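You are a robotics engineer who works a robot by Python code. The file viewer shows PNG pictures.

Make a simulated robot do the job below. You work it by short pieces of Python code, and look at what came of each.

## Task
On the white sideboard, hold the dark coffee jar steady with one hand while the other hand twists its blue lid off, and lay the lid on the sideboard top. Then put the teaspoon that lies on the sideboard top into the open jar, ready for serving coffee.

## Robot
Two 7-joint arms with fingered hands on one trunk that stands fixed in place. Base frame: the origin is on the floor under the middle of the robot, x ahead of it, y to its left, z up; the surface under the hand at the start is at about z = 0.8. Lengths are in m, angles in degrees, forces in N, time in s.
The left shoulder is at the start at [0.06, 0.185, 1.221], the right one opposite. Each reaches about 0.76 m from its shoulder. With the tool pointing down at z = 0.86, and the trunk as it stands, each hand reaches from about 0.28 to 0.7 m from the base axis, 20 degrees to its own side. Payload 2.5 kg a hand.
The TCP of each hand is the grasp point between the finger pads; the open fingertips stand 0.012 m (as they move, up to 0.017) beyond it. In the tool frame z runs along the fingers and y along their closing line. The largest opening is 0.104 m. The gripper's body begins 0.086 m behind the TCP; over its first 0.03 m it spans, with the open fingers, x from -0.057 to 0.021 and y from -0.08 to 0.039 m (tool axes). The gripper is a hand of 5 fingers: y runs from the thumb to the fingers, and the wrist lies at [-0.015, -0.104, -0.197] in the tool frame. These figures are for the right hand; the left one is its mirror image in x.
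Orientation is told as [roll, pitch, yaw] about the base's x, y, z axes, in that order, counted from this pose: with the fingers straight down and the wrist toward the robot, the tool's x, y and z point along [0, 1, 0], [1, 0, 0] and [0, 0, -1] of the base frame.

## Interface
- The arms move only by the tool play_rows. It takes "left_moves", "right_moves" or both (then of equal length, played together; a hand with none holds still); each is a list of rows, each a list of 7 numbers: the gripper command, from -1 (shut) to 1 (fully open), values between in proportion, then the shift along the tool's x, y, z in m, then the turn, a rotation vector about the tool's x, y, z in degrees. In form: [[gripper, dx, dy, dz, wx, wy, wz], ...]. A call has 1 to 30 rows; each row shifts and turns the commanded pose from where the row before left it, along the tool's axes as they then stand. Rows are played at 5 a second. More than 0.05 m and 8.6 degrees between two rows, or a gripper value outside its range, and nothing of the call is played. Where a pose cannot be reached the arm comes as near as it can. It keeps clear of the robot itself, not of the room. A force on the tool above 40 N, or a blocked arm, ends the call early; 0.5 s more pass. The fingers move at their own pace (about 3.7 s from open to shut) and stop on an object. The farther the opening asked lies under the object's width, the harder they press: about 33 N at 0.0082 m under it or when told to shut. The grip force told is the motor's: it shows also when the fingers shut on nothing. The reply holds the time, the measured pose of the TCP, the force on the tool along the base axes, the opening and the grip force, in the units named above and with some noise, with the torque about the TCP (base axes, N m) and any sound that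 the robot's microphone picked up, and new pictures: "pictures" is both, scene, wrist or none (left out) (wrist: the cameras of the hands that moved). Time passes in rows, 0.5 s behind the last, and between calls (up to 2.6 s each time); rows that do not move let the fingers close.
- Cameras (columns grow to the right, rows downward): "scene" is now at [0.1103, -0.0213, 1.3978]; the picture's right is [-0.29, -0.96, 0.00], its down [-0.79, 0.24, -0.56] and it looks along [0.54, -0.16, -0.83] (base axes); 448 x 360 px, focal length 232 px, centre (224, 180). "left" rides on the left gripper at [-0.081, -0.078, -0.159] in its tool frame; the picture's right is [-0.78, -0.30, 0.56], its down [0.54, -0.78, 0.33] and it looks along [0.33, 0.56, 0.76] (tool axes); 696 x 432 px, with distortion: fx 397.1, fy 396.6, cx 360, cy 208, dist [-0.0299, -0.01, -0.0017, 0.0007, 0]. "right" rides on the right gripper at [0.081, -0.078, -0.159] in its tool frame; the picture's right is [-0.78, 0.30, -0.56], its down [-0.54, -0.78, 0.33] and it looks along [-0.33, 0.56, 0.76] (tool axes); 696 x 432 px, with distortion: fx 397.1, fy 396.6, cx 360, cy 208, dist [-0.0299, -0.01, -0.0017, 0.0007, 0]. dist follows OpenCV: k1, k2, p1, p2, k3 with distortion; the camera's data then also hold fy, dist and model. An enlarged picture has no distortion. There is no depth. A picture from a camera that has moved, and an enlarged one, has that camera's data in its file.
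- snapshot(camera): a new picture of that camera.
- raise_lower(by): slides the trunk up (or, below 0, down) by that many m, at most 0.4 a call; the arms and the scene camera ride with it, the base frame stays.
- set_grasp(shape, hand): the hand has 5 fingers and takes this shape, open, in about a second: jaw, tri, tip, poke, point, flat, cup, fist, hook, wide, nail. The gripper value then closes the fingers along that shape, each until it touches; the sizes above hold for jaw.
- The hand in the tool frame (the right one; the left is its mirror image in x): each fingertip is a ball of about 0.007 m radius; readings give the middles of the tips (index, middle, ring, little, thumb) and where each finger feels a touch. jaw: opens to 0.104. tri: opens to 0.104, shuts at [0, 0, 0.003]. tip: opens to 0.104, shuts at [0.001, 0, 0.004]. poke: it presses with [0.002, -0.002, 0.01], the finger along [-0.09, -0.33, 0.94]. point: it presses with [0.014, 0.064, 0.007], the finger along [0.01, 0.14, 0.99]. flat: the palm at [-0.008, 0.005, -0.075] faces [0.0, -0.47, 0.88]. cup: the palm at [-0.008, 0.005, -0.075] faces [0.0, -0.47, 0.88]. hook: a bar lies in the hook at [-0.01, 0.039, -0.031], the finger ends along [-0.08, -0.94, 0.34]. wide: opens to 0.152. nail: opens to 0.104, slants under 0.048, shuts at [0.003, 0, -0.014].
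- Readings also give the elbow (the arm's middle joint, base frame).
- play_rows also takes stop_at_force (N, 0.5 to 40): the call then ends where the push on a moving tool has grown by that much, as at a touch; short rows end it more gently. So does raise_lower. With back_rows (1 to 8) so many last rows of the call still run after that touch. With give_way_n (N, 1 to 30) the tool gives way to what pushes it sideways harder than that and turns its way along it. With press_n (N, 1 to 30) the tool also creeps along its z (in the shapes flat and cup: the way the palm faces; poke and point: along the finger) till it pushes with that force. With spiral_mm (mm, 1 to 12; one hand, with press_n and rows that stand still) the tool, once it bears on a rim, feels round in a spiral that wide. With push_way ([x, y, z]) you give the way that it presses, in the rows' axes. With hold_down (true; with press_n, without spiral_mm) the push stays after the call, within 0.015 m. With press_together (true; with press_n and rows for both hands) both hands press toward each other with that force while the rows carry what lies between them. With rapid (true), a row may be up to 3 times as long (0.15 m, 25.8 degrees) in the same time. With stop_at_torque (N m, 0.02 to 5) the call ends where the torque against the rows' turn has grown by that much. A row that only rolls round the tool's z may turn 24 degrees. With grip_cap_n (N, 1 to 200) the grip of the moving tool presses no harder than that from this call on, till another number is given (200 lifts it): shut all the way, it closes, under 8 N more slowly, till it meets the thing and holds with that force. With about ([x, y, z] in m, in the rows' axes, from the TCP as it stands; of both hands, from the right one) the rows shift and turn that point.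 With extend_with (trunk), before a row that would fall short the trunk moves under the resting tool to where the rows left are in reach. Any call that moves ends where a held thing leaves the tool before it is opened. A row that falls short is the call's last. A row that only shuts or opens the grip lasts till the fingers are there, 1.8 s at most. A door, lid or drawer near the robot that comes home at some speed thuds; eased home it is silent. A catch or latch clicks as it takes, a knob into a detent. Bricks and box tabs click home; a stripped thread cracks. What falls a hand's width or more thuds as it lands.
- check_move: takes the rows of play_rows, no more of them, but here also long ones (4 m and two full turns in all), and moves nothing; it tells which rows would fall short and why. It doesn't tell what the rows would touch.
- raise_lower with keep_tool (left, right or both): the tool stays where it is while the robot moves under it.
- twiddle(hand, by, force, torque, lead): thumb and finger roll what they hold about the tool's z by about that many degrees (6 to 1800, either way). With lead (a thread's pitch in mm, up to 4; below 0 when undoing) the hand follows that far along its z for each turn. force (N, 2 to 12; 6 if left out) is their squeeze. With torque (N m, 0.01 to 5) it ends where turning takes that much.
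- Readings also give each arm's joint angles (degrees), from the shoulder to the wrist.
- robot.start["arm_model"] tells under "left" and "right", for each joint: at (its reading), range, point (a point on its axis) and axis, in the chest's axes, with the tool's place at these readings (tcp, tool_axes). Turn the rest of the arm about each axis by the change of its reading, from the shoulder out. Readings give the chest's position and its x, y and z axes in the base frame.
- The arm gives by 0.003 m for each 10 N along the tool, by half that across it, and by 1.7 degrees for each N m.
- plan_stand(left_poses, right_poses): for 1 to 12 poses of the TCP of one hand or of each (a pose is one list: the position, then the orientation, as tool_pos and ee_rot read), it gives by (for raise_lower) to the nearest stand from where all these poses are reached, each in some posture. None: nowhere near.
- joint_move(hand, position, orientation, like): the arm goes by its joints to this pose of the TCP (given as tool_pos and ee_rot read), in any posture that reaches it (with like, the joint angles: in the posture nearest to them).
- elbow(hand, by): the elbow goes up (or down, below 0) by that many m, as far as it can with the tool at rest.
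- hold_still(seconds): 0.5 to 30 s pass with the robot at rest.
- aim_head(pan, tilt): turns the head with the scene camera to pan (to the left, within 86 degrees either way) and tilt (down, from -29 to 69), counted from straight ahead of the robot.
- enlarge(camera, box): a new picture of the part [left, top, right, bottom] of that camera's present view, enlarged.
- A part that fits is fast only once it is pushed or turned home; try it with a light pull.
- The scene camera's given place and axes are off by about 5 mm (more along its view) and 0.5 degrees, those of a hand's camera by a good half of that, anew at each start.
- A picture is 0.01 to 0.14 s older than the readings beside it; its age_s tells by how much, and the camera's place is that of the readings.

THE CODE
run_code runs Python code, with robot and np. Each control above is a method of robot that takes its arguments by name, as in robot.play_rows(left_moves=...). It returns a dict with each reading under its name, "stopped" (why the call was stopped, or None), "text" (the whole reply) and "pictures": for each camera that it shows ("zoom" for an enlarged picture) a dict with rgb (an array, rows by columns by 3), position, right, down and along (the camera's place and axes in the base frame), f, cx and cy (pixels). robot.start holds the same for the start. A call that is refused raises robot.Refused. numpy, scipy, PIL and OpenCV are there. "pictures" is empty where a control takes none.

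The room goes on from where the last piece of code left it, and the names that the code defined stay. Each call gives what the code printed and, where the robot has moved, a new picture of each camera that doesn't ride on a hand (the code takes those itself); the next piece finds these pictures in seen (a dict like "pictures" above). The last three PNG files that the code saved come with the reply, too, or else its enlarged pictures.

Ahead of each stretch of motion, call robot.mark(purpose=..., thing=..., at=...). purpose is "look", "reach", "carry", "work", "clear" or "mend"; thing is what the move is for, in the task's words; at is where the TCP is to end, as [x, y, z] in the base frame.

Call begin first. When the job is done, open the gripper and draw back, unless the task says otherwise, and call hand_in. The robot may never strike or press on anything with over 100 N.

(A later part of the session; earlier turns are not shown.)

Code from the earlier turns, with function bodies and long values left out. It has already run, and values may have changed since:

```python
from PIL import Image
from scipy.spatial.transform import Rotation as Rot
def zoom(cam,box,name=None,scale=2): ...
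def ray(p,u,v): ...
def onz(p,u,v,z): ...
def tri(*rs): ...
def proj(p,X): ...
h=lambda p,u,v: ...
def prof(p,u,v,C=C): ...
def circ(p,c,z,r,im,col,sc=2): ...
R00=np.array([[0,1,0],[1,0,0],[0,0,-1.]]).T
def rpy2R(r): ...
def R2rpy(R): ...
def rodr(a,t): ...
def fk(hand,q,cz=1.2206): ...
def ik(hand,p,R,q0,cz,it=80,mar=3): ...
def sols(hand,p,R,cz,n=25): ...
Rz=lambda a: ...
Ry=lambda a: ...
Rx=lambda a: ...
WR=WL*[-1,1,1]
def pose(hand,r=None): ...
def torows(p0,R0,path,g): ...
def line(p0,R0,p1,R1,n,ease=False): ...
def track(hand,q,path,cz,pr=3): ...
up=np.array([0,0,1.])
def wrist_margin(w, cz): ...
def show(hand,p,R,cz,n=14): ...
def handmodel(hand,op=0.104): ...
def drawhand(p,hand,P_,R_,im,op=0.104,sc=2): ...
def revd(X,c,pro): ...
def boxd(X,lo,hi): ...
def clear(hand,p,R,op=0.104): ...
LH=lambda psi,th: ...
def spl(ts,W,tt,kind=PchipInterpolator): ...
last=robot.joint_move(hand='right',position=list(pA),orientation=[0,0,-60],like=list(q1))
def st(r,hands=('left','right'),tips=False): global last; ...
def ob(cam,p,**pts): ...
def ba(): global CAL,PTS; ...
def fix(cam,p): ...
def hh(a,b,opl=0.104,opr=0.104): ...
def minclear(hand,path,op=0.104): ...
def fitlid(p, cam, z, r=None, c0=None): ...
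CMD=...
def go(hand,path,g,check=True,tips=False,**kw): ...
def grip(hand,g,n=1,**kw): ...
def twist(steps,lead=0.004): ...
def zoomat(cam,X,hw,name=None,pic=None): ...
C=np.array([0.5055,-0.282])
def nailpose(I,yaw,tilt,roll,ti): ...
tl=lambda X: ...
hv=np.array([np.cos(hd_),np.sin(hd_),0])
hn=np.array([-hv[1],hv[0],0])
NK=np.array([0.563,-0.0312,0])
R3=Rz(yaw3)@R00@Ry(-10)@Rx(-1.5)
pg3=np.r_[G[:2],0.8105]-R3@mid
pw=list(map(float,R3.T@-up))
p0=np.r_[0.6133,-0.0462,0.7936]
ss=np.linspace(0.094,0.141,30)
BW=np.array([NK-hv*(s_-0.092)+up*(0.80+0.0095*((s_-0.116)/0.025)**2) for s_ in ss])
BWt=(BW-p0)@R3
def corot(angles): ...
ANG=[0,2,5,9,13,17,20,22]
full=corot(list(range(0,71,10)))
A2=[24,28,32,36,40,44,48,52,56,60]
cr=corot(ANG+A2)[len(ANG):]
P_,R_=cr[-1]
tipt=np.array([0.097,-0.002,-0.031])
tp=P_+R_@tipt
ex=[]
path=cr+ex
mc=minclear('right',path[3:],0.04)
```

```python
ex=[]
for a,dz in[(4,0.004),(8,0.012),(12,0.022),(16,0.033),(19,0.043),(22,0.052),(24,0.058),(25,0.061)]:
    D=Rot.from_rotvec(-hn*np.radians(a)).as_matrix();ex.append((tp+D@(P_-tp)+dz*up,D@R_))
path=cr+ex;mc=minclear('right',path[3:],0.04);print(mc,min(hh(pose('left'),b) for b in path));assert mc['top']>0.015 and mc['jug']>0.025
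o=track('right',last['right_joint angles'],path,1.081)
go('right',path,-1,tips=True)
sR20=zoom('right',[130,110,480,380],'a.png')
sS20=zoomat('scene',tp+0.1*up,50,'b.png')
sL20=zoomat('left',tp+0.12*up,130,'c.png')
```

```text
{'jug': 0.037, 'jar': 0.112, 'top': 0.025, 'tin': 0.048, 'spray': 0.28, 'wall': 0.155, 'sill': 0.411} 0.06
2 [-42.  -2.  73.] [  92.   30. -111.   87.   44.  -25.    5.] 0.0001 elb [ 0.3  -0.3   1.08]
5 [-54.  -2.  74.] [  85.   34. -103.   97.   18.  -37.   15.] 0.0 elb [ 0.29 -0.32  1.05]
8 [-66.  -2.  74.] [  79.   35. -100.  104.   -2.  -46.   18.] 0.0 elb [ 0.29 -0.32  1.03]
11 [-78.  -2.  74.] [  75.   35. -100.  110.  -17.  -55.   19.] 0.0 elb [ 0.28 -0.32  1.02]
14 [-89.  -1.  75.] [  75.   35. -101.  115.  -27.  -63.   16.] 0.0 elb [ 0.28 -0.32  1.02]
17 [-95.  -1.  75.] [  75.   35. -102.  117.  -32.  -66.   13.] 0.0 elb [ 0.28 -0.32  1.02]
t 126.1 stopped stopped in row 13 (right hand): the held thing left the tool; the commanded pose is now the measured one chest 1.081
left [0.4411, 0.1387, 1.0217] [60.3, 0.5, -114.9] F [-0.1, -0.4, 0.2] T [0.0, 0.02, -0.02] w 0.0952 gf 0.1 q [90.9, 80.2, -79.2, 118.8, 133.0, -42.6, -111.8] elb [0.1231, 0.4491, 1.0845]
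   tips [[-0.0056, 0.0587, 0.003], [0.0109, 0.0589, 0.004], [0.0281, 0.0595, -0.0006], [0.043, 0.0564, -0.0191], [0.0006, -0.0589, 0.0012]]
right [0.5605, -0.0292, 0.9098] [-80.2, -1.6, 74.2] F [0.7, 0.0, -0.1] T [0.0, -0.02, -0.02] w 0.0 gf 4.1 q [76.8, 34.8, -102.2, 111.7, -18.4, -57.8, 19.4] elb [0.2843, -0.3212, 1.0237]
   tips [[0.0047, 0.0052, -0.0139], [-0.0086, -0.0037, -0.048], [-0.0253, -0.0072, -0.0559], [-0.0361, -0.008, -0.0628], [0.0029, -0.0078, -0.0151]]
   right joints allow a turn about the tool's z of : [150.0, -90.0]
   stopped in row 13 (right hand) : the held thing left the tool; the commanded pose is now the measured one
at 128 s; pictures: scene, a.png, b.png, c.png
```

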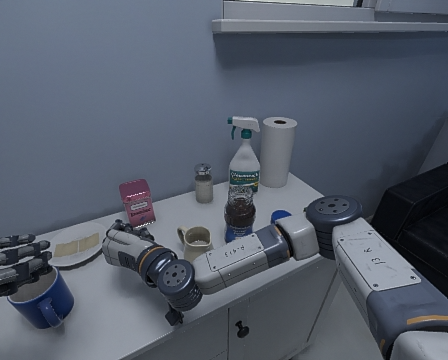

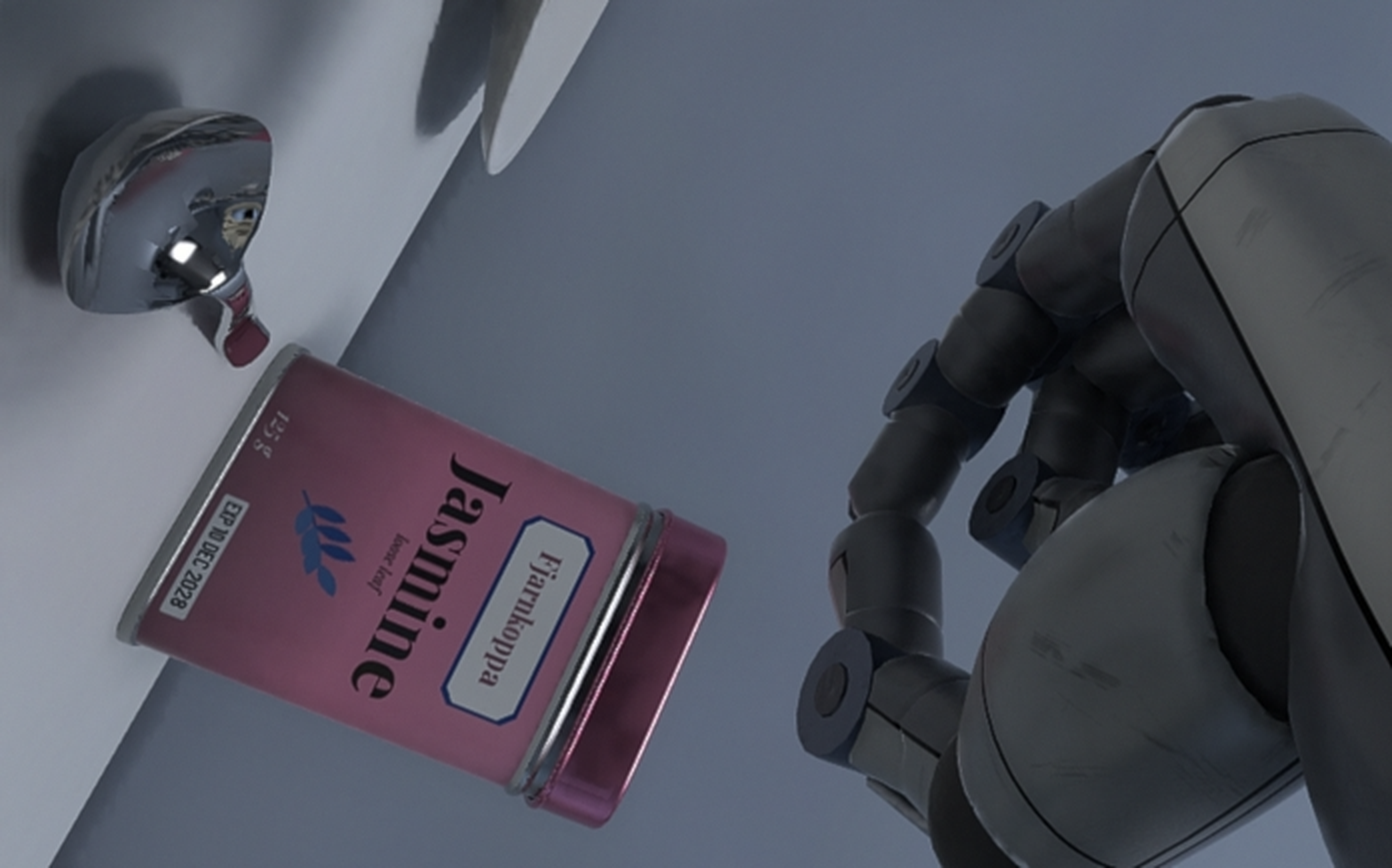

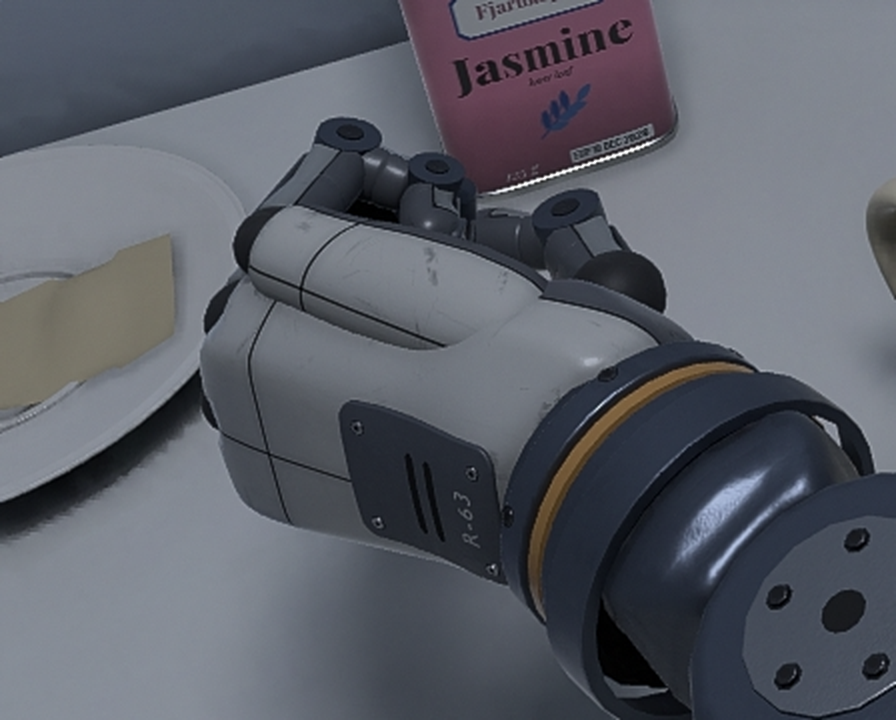

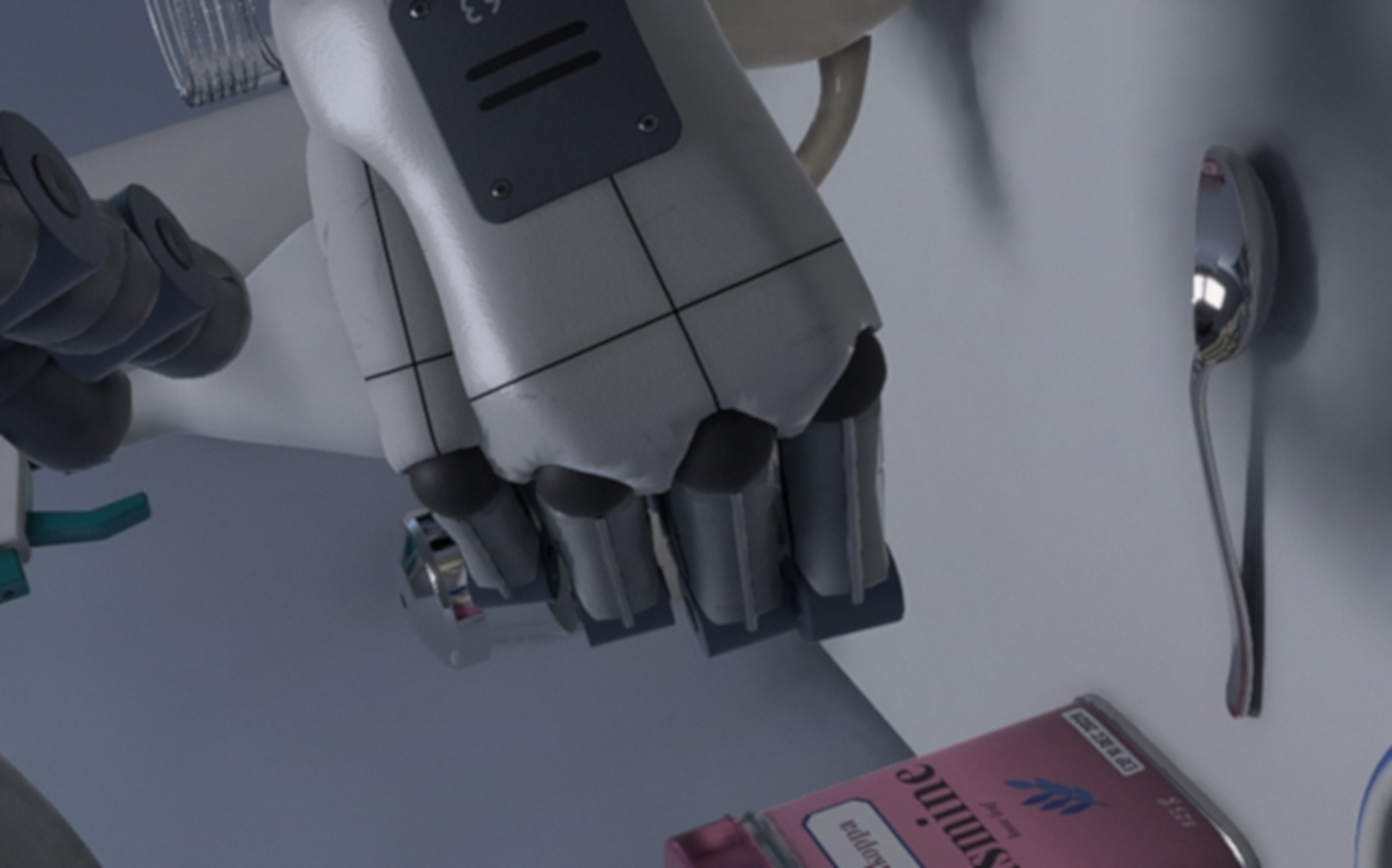

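```python
print(last['text'][:400])
fr=fix('right',sR20);fl=fix('left',sL20)
print('end',tri(h(fr,252,356),h(fl,1238,716)),onz(fl,1238/2,716/2,0.8022))
print('neck',tri(h(fr,226,285),h(fl,1200,368)),onz(fl,600,184,0.811))
print('tip',onz(fl,1214/2,147/2,0.8098))
sL21=zoomat('left',np.array([0.58,-0.02,0.81]),105,'a.png')
sR21=zoom('right',[105,120,250,215],'b.png')
Image.fromarray(robot.snapshot(camera='left')['pictures']['left']['rgb']).save('c.png')
```

```text
time_s: 126.1
left_tool_pos: [0.4411, 0.1387, 1.0217]
left_ee_rot: [60.3, 0.5, -114.9]
left_force: [-0.1, -0.4, 0.2]
left_wrist_torque: [0.0, 0.02, -0.02]
left_grip_width: 0.0952
left_finger_force: 0.1
left_shape: jaw
left_fingertips: [[-0.0056, 0.0587, 0.003], [0.0109, 0.0589, 0.004], [0.0281, 0.0595, -0.0006], [0.043, 0.0564, -0.0191], [0.0006, -0.0589, 0.0012]]
left_joint angles: [90.9, 80.2, -
end (array([ 0.6465, -0.0332,  0.8021]), [0.0013830370086446331, 0.0013830370086445568]) [ 0.6443 -0.0305  0.8022]
neck (array([ 0.5535, -0.0341,  0.8117]), [0.001584044368578655, 0.0015840443685786292]) [ 0.5524 -0.0322  0.811 ]
tip [ 0.504  -0.0304  0.8098]
at 131 s; pictures: a.png, b.png, c.png
```

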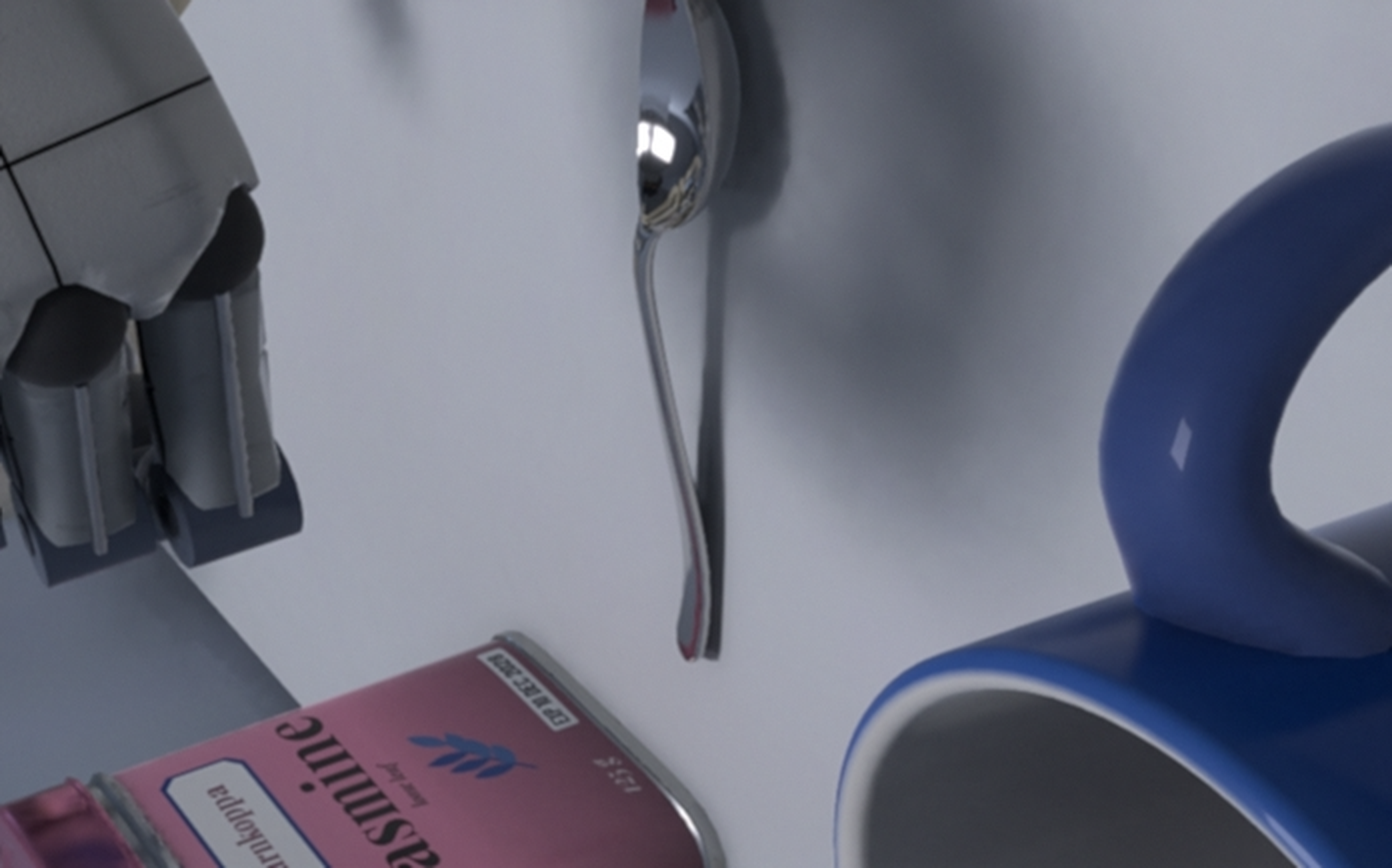

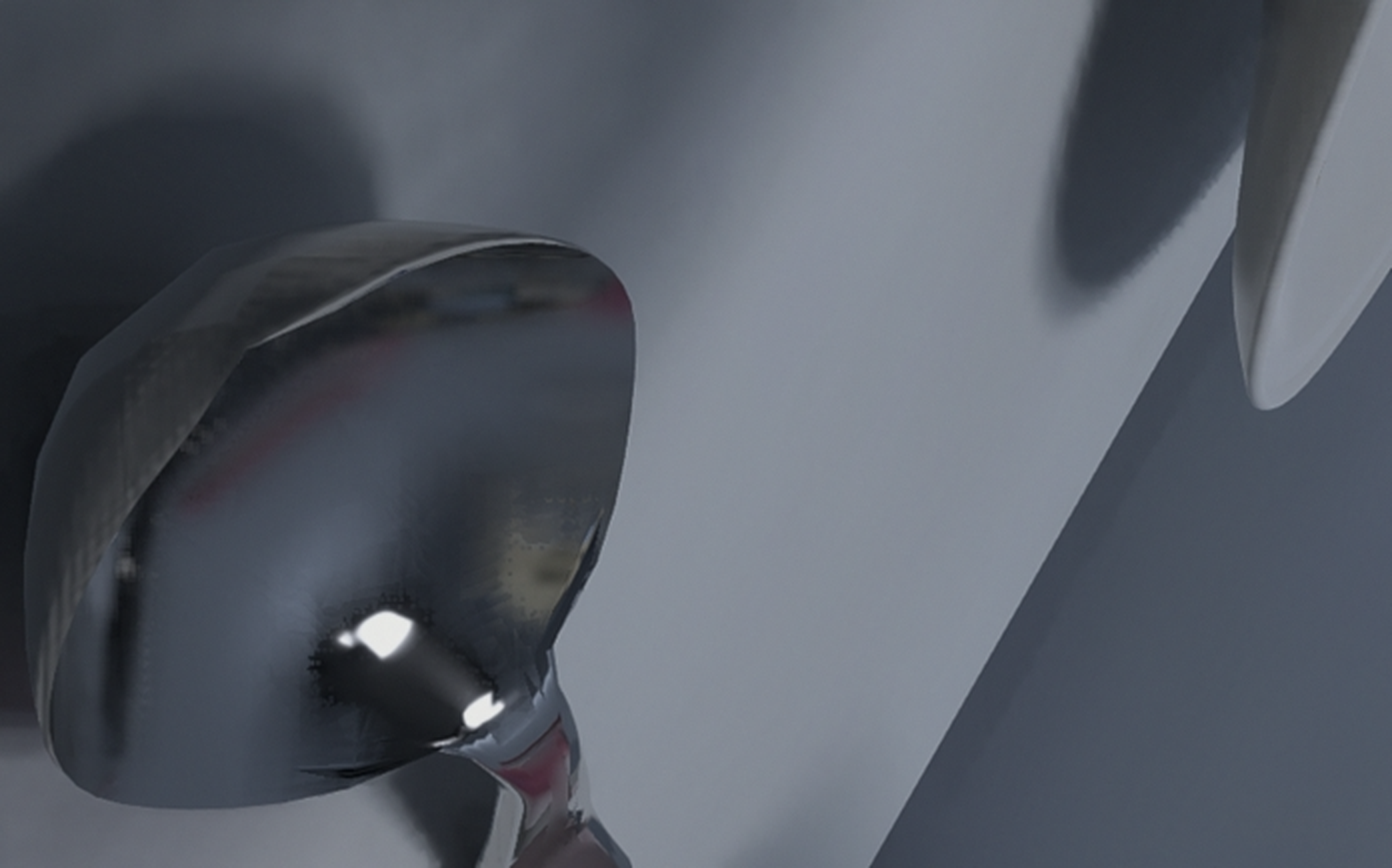

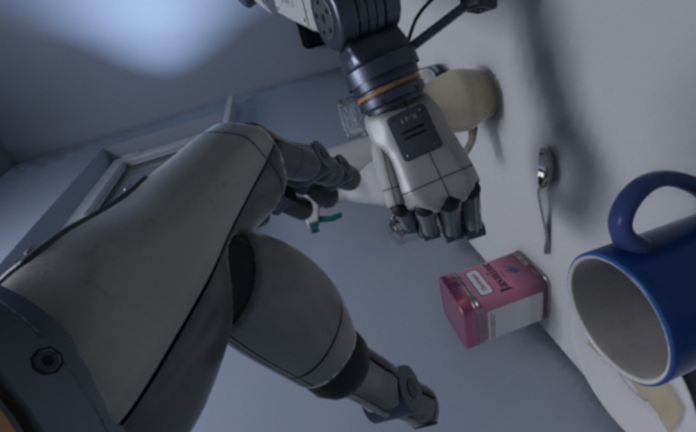

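```python
fl=fix('left',sL21)
for q in[(697,655),(706,610),(701,560),(688,500),(673,440),(660,380),(650,320),(644,270)]:
    o,d=h(fl,*q);X=o+d*(-0.0315-o[1])/d[1];s_=0.6455-X[0];w_=np.interp(s_,[0.007,0.035,0.05,0.07,0.086],[.009,.0076,.0062,.0046,.004]);X=o+d*(-0.0315+w_/2-o[1])/d[1];print(round(0.6455-X[0],4),round(X[2],4))
robot.mark(purpose='mend',thing='teaspoon: take it up again with three fingers',at=[0.582,-0.034,0.812])
st(robot.set_grasp(shape='tri',hand='right'),['right'],True)
CMD['right']=pose('right');p,R=CMD['right']
R4=Rz(86)@R00@Ry(-6)@Rx(-3);pg4=np.array([0.581,-0.0337,0.8115])
print(np.linalg.norm(pg4+R4@WR-[0.06,-0.185,1.081]))
n=20;ln=line(p,R,pg4+0.02*up,R4,n,True);zz=spl([0,.4,1],[p[2],0.895,pg4[2]+0.02],np.array([(lambda t:t*t*(3-2*t))((i+1)/n) for i in range(n)]))
path=[(np.r_[a[:2],z],b) for (a,b),z in zip(ln,zz)]
op=np.maximum(0.104-0.0055*np.arange(n),0.03)
mc=[clear('right',pp,RR,o) for (pp,RR),o in zip(path,op)];mc={k:min(c[k] for c in mc) for k in mc[0]};print(mc);assert mc['jug']>0.02 and mc['top']>0.012
ck=robot.check_move(right_moves=torows(p,R,path+[(pg4-0.002*up,R4)],-0.62))['text'];print(ck);assert ck.startswith('every')
go('right',path,-0.62,tips=True,grip_cap_n=20)
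sR22=zoom('right',[130,110,480,380],'a.png')
sS22=zoomat('scene',pg4-[0.01,0,0],42,'b.png')
sL22=zoomat('left',pg4+0.01*up,90,'c.png')
```

```text
0.0054 0.8039
0.015 0.8023
0.0264 0.8033
0.0402 0.8057
0.0535 0.8083
0.0663 0.8105
0.0787 0.8122
0.0887 0.8133
t 131.9 stopped None chest 1.0811
right [0.5605, -0.0292, 0.9098] [-80.1, -1.5, 74.2] F [0.1, 0.3, 0.1] T [-0.02, 0.02, -0.01] w 0.0924 gf 0.1 q [76.9, 34.8, -102.2, 111.7, -18.3, -57.8, 19.4] elb [0.2843, -0.3212, 1.0237]
   tips [[0.0066, 0.0553, 0.0039], [-0.0096, 0.0497, 0.0036], [-0.0247, -0.0056, -0.0577], [-0.0361, -0.008, -0.0628], [0.0018, -0.058, 0.0014]]
0.5152642146436127
{'jug': 0.034, 'jar': 0.087, 'top': 0.017, 'tin': 0.052, 'spray': 0.187, 'wall': 0.157, 'sill': 0.302}
every row is in reach
right fingertips at the last pose, as now bent (base frame): [[0.577, 0.024, 0.809], [0.594, 0.022, 0.81], [0.599, -0.044, 0.869], [0.609, -0.047, 0.876], [0.578, -0.092, 0.805]]
t 136.7 stopped None chest 1.0806
left [0.4412, 0.1386, 1.0217] [60.3, 0.5, -114.9] F [0.0, 0.7, 0.1] T [0.0, 0.0, 0.02] w 0.0952 gf 0.0 q [91.0, 80.2, -79.1, 118.8, 133.0, -42.7, -111.8] elb [0.1241, 0.447, 1.0842]
   tips [[-0.0056, 0.0587, 0.003], [0.0109, 0.0589, 0.004], [0.0281, 0.0595, -0.0006], [0.043, 0.0564, -0.0191], [0.0006, -0.0589, 0.0012]]
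right [0.5817, -0.0346, 0.8318] [-6.0, -2.9, 86.3] F [0.0, -1.1, 0.0] T [0.0, 0.06, 0.02] w 0.0197 gf 0.0 q [85.4, 15.1, -95.2, 39.3, 128.8, -61.8, -75.6] elb [0.3264, -0.2359, 1.0577]
   tips [[0.0089, 0.0173, 0.0042], [-0.0088, 0.0167, 0.004], [-0.0253, -0.0066, -0.056], [-0.0365, -0.0077, -0.0624], [0.0004, -0.018, 0.003]]
   right joints allow a turn about the tool's z of : [30.0, -10.0]
at 138 s; pictures: scene, a.png, b.png, c.png
```

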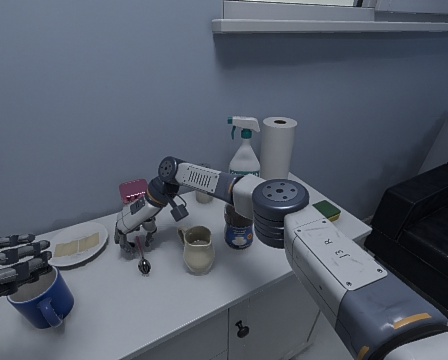

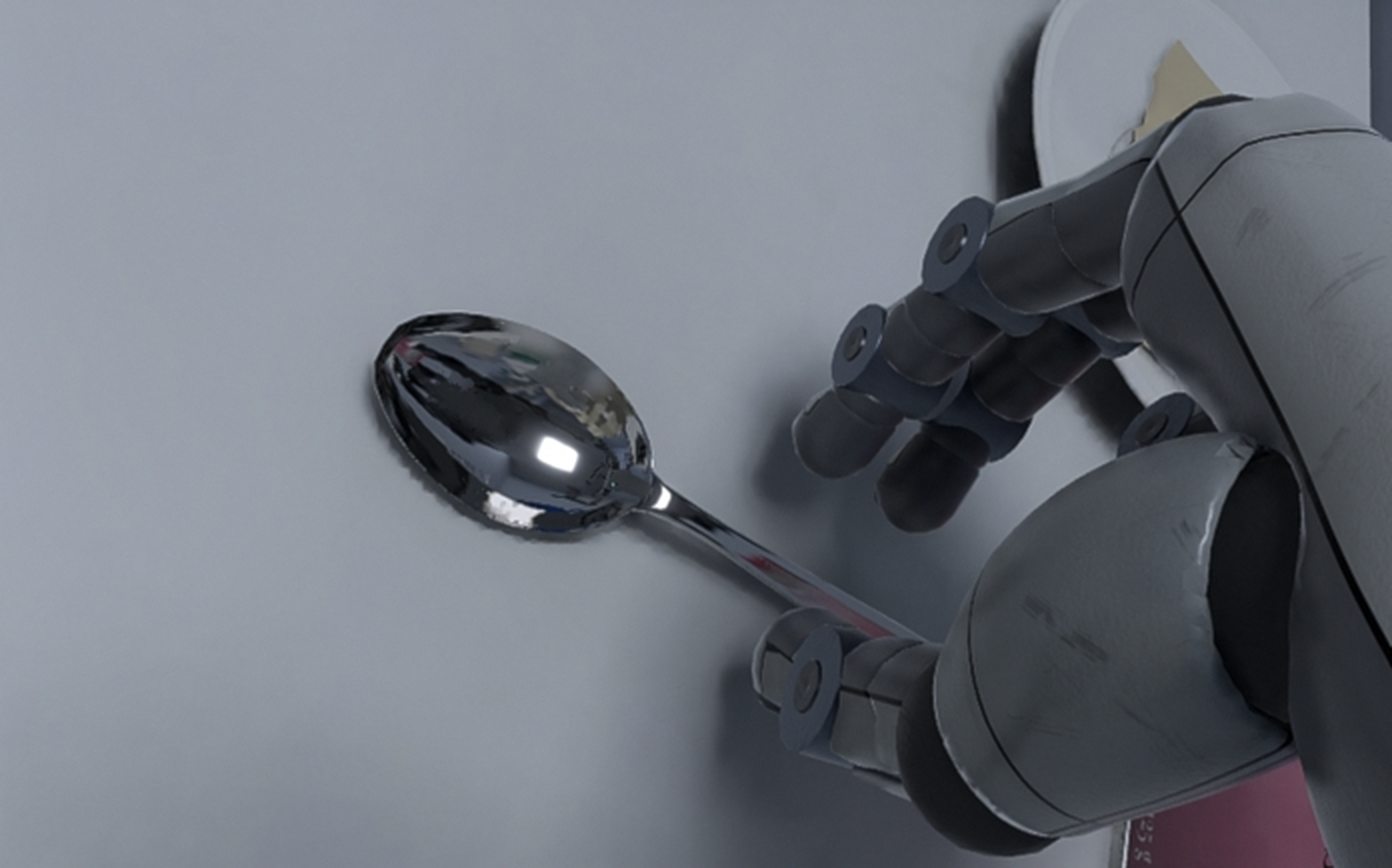

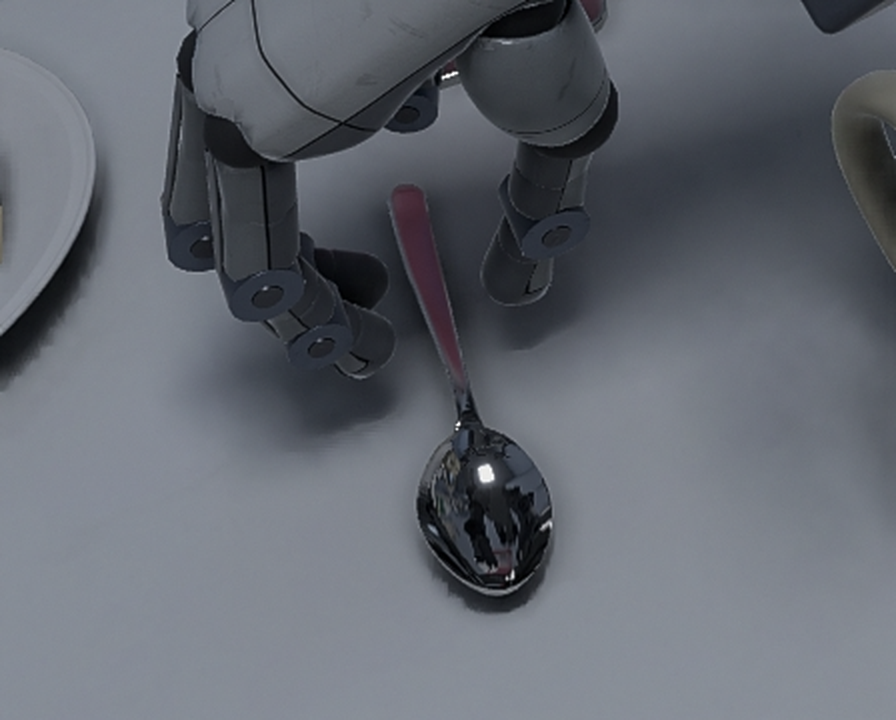

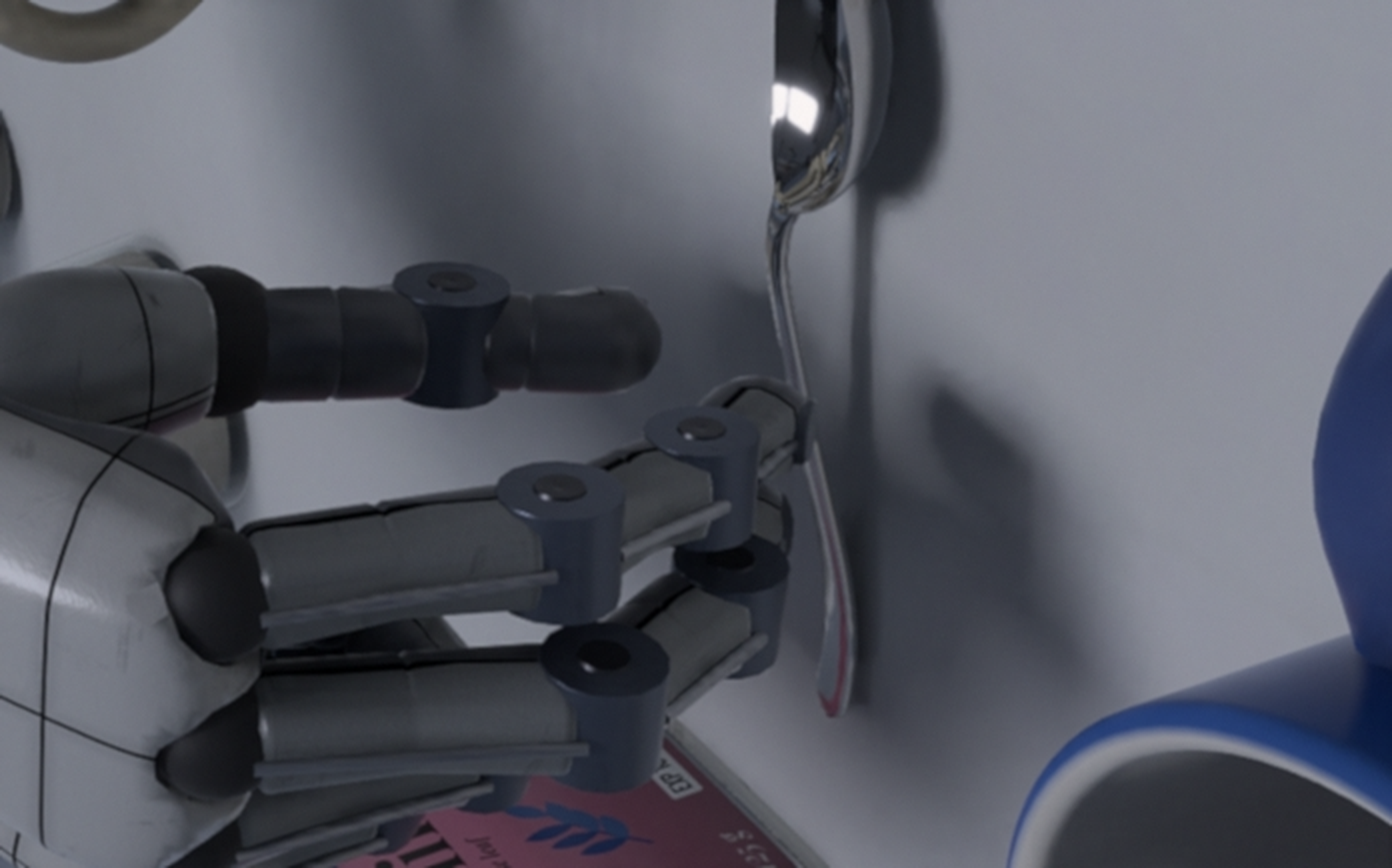

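```python
fr=fix('right',sR22);fs=fix('scene',sS22);fl=fix('left',sL22);p,R=pose('right');T=np.array(last['right_fingertips']);TW=p+T@R.T
for n_,f_ in(('r',fr),('s',fs),('l',fl)):print(n_,np.round((proj(f_,TW[[0,1,4]])+.5)*2-.5).tolist())
def shift(f_,idx,pts):
    d=(np.array(pts)-((proj(f_,TW[idx])+.5)*2-.5));print('res',d.tolist());d=d.mean(0)/2;q=dict(f_);q['cx']+=d[0];q['cy']+=d[1];return q
fr2=shift(fr,[0,1,4],[(836,433),(919,488),(803,660)]);fs2=shift(fs,[0,1,4],[(361,344),(354,283),(516,271)]);fl2=shift(fl,[0,4],[(750,428),(606,340)])
N4=tri(h(fr2,662,497),h(fs2,467,420),h(fl2,783,222));E4=tri(h(fs2,406,185),h(fl2,834,717));print(N4,E4)
cl=np.array([(408,205),(421,255),(437,305),(452,355),(463,400),(467,420)],float)
for q in[(779,270),(787,330),(797,380),(815,475),(828,530),(843,600),(848,660)]:
    best=min((tri(h(fl2,*q),h(fs2,np.interp(v,cl[:,1],cl[:,0])-np.interp(v,[205,305,400],[18,15,8]),v)) for v in np.arange(195,420,1.)),key=lambda t:t[1][0]);print(best[0],'s',round(E4[0][0]-best[0][0],4))
print(TW[[0,1,4]])
```

```text
r [[844.0, 433.0], [927.0, 489.0], [819.0, 657.0]]
s [[361.0, 343.0], [356.0, 282.0], [512.0, 269.0]]
l [[742.0, 441.0], [721.0, 541.0], [592.0, 356.0]]
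res [[-8.030167965011287, 0.22179168765211443], [-7.549124122337389, -0.9949538707272723], [-16.405229510015033, 3.217405928999142]]
res [[-0.3966536162072316, 1.4043544762761258], [-1.5485638639345325, 1.3157262326617456], [3.6792903474871537, 1.7782274825294735]]
res [[8.206589578957846, -13.194719817095347], [13.672862067142205, -16.441176872453127]]
(array([ 0.5564, -0.0337,  0.8114]), [0.0005961901261881244, 0.0004067211054970113, 0.00020145092132089904]) (array([ 0.6498, -0.034 ,  0.8016]), [0.0006580259288825979, 0.000658025928882283])
[ 0.5629 -0.0324  0.8129] s 0.0869
[ 0.5732 -0.0321  0.8119] s 0.0766
[ 0.5821 -0.0317  0.8105] s 0.0677
[ 0.5991 -0.0306  0.8081] s 0.0507
[ 0.6097 -0.0301  0.8063] s 0.0401
[ 0.6233 -0.0295  0.804 ] s 0.0265
[ 0.6352 -0.0293  0.8031] s 0.0147
[[ 0.5744 -0.0166  0.8276]
 [ 0.5919 -0.0184  0.8296]
 [ 0.5805 -0.0524  0.8279]]
at 138 s; pictures: none, as the robot has not moved
```

```python
R4=Rz(88.3)@R00@Ry(-6.5)@Rx(-3);pg4=np.array([0.5853,-0.0333,0.8122])
go('right',line(*CMD['right'],pg4,R4,7,True),-0.68,tips=True)
p,R=pose('right');T=np.array(last['right_fingertips']);TW=p+T@R.T;print(TW[[0,1,4]])
sR23=zoom('right',[200,170,480,400],'a.png')
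sS23=zoomat('scene',pg4-[0.01,0,0],38,'b.png')
sL23=zoomat('left',pg4+0.005*up,60,'c.png')
```

```text
t 141.8 stopped None chest 1.0807
left [0.4408, 0.1387, 1.022] [60.3, 0.5, -114.9] F [-0.1, 0.6, 0.5] T [-0.01, 0.04, 0.01] w 0.0952 gf 0.1 q [91.0, 80.2, -79.1, 118.8, 133.0, -42.7, -111.8] elb [0.1241, 0.447, 1.0842]
   tips [[-0.0056, 0.0587, 0.003], [0.0109, 0.0589, 0.004], [0.0281, 0.0595, -0.0006], [0.043, 0.0564, -0.0191], [0.0006, -0.0589, 0.0012]]
right [0.5845, -0.0324, 0.8141] [-6.6, -3.3, 88.4] F [-0.8, -0.2, 2.7] T [-0.06, 0.0, -0.01] w 0.0159 gf 0.0 q [82.5, 11.2, -93.2, 31.1, 129.2, -64.3, -82.6] elb [0.3265, -0.2173, 1.0418]
   tips [[0.0088, 0.0144, 0.0043], [-0.009, 0.0153, 0.0041], [-0.0252, -0.007, -0.0552], [-0.036, -0.0095, -0.062], [0.0009, -0.0171, 0.003]]
   right_touch : [None, None, None, None, [0.0043, -0.0183, 0.012]]
   right joints allow a turn about the tool's z of : [40.0, 0.0]
[[ 0.5767 -0.0175  0.8097]
 [ 0.5943 -0.0172  0.8119]
 [ 0.5835 -0.0493  0.81  ]]
at 144 s; pictures: scene, a.png, b.png, c.png
```

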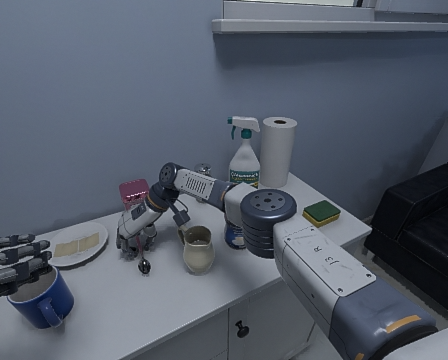

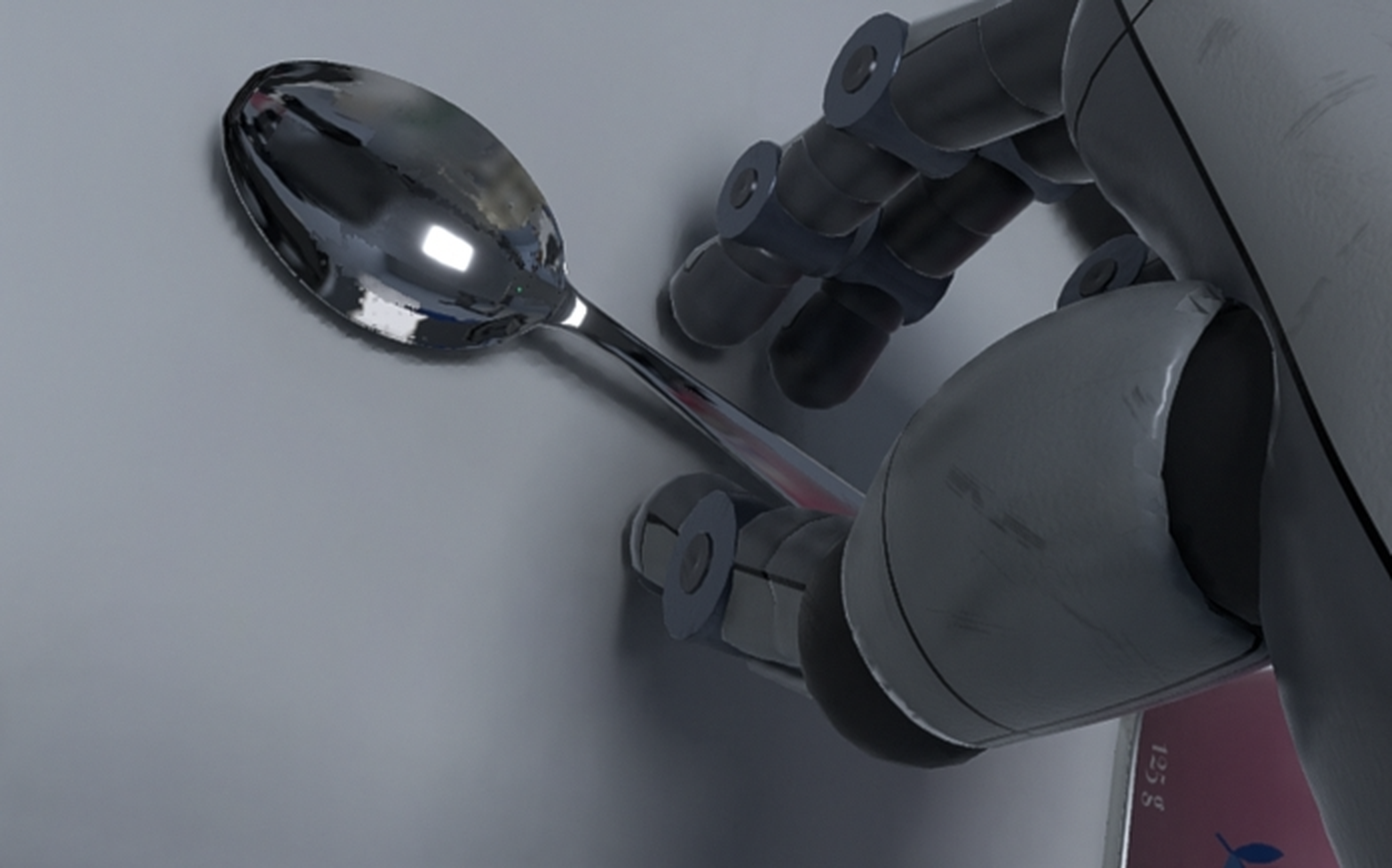

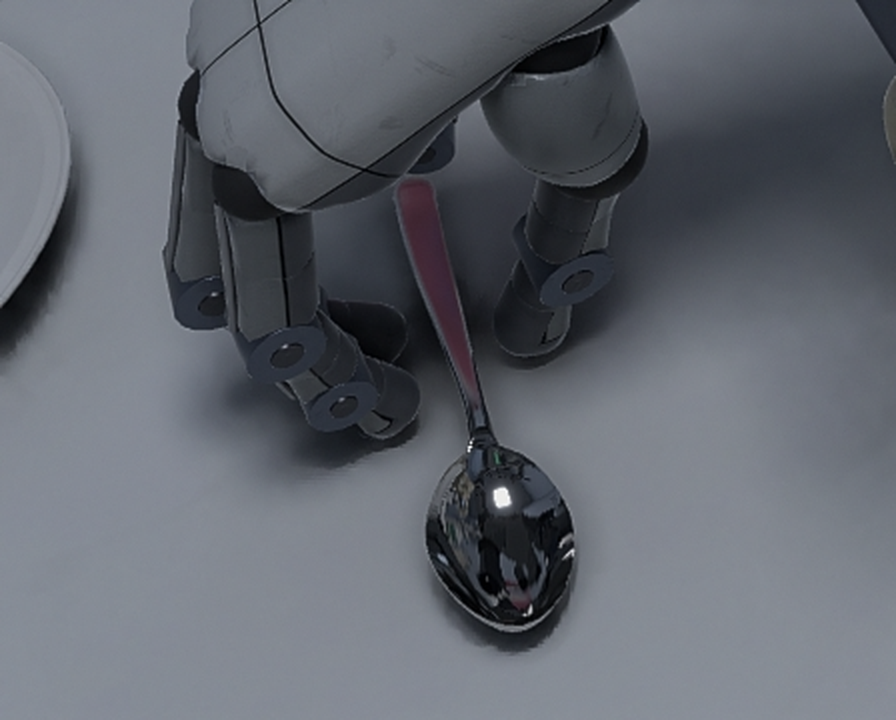

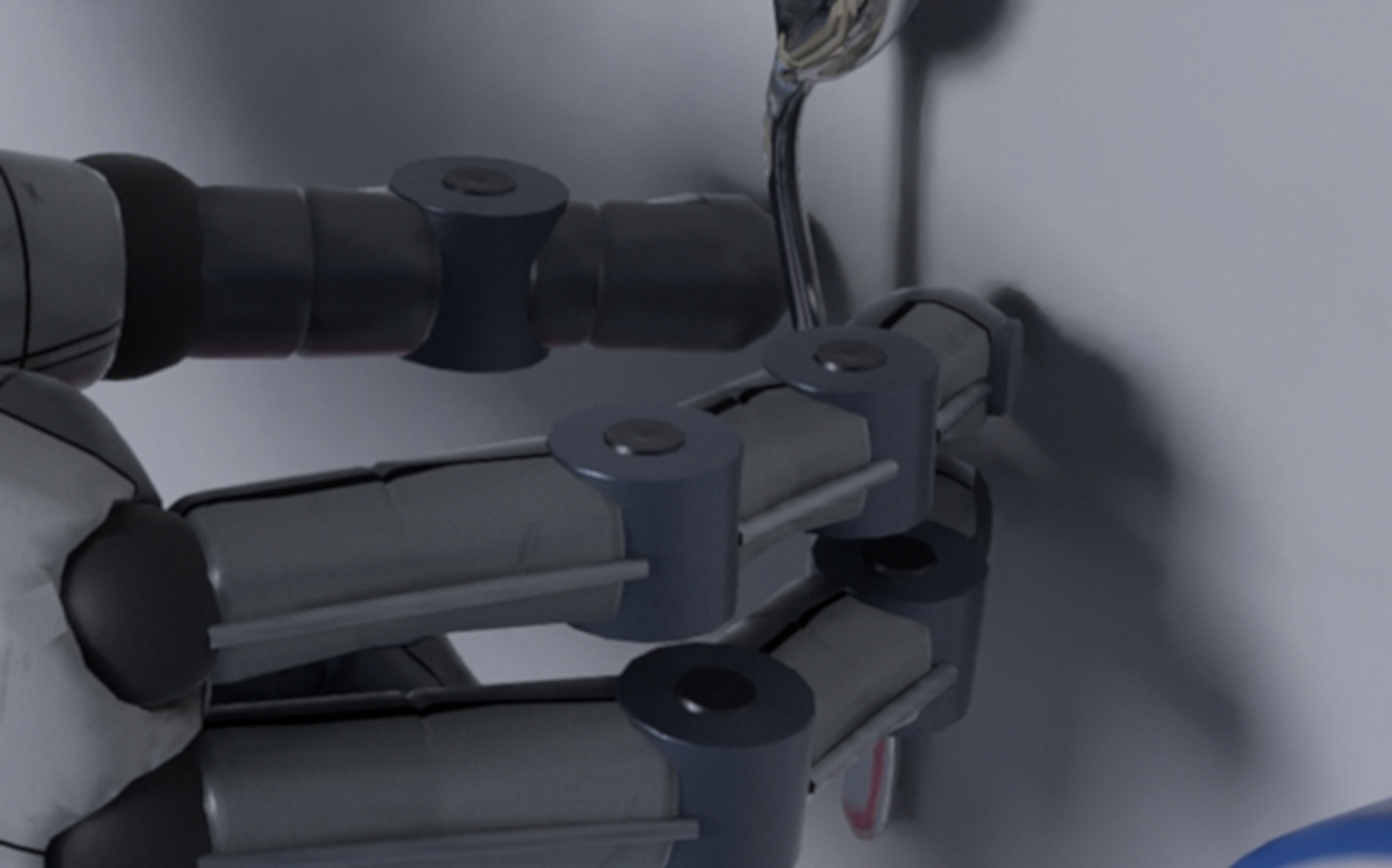

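```python
p,R=CMD['right']
st(robot.play_rows(right_moves=[[-1]+list(map(float,R.T@(0.0008*up)))+[0,0,0],[-1,0,0,0,0,0,0],[-1,0,0,0,0,0,0]],grip_cap_n=6),['right'],True)
CMD['right']=(p+0.0008*up,R)
sR24=zoom('right',[200,170,480,400],'a.png')
sS24=zoomat('scene',pg4-[0.01,0,0],38,'b.png')
sL24=zoomat('left',pg4+0.005*up,60,'c.png')
```

```text
t 147.3 stopped None chest 1.0806
right [0.5846, -0.0328, 0.8146] [-6.7, -3.3, 88.6] F [0.5, -0.3, 2.9] T [0.01, -0.02, 0.01] w 0.0 gf 5.7 q [82.6, 11.4, -93.2, 31.5, 129.2, -64.2, -82.5] elb [0.3263, -0.2189, 1.0423]
   tips [[0.009, 0.0081, 0.0042], [-0.0082, 0.0067, 0.0051], [-0.0235, -0.0081, -0.0629], [-0.0357, -0.008, -0.0677], [-0.0007, -0.0097, 0.0043]]
   left_mean force : [-0.17, -0.15, -0.18]
   right_mean force : [0.1, -0.47, 2.36]
   right_touch : [[0.0086, 0.0027, 0.0037], [-0.0081, 0.0028, 0.0065], None, None, [0.0003, -0.0046, 0.0064]]
   right joints allow a turn about the tool's z of : [40.0, 0.0]
at 149 s; pictures: scene, a.png, b.png, c.png
```

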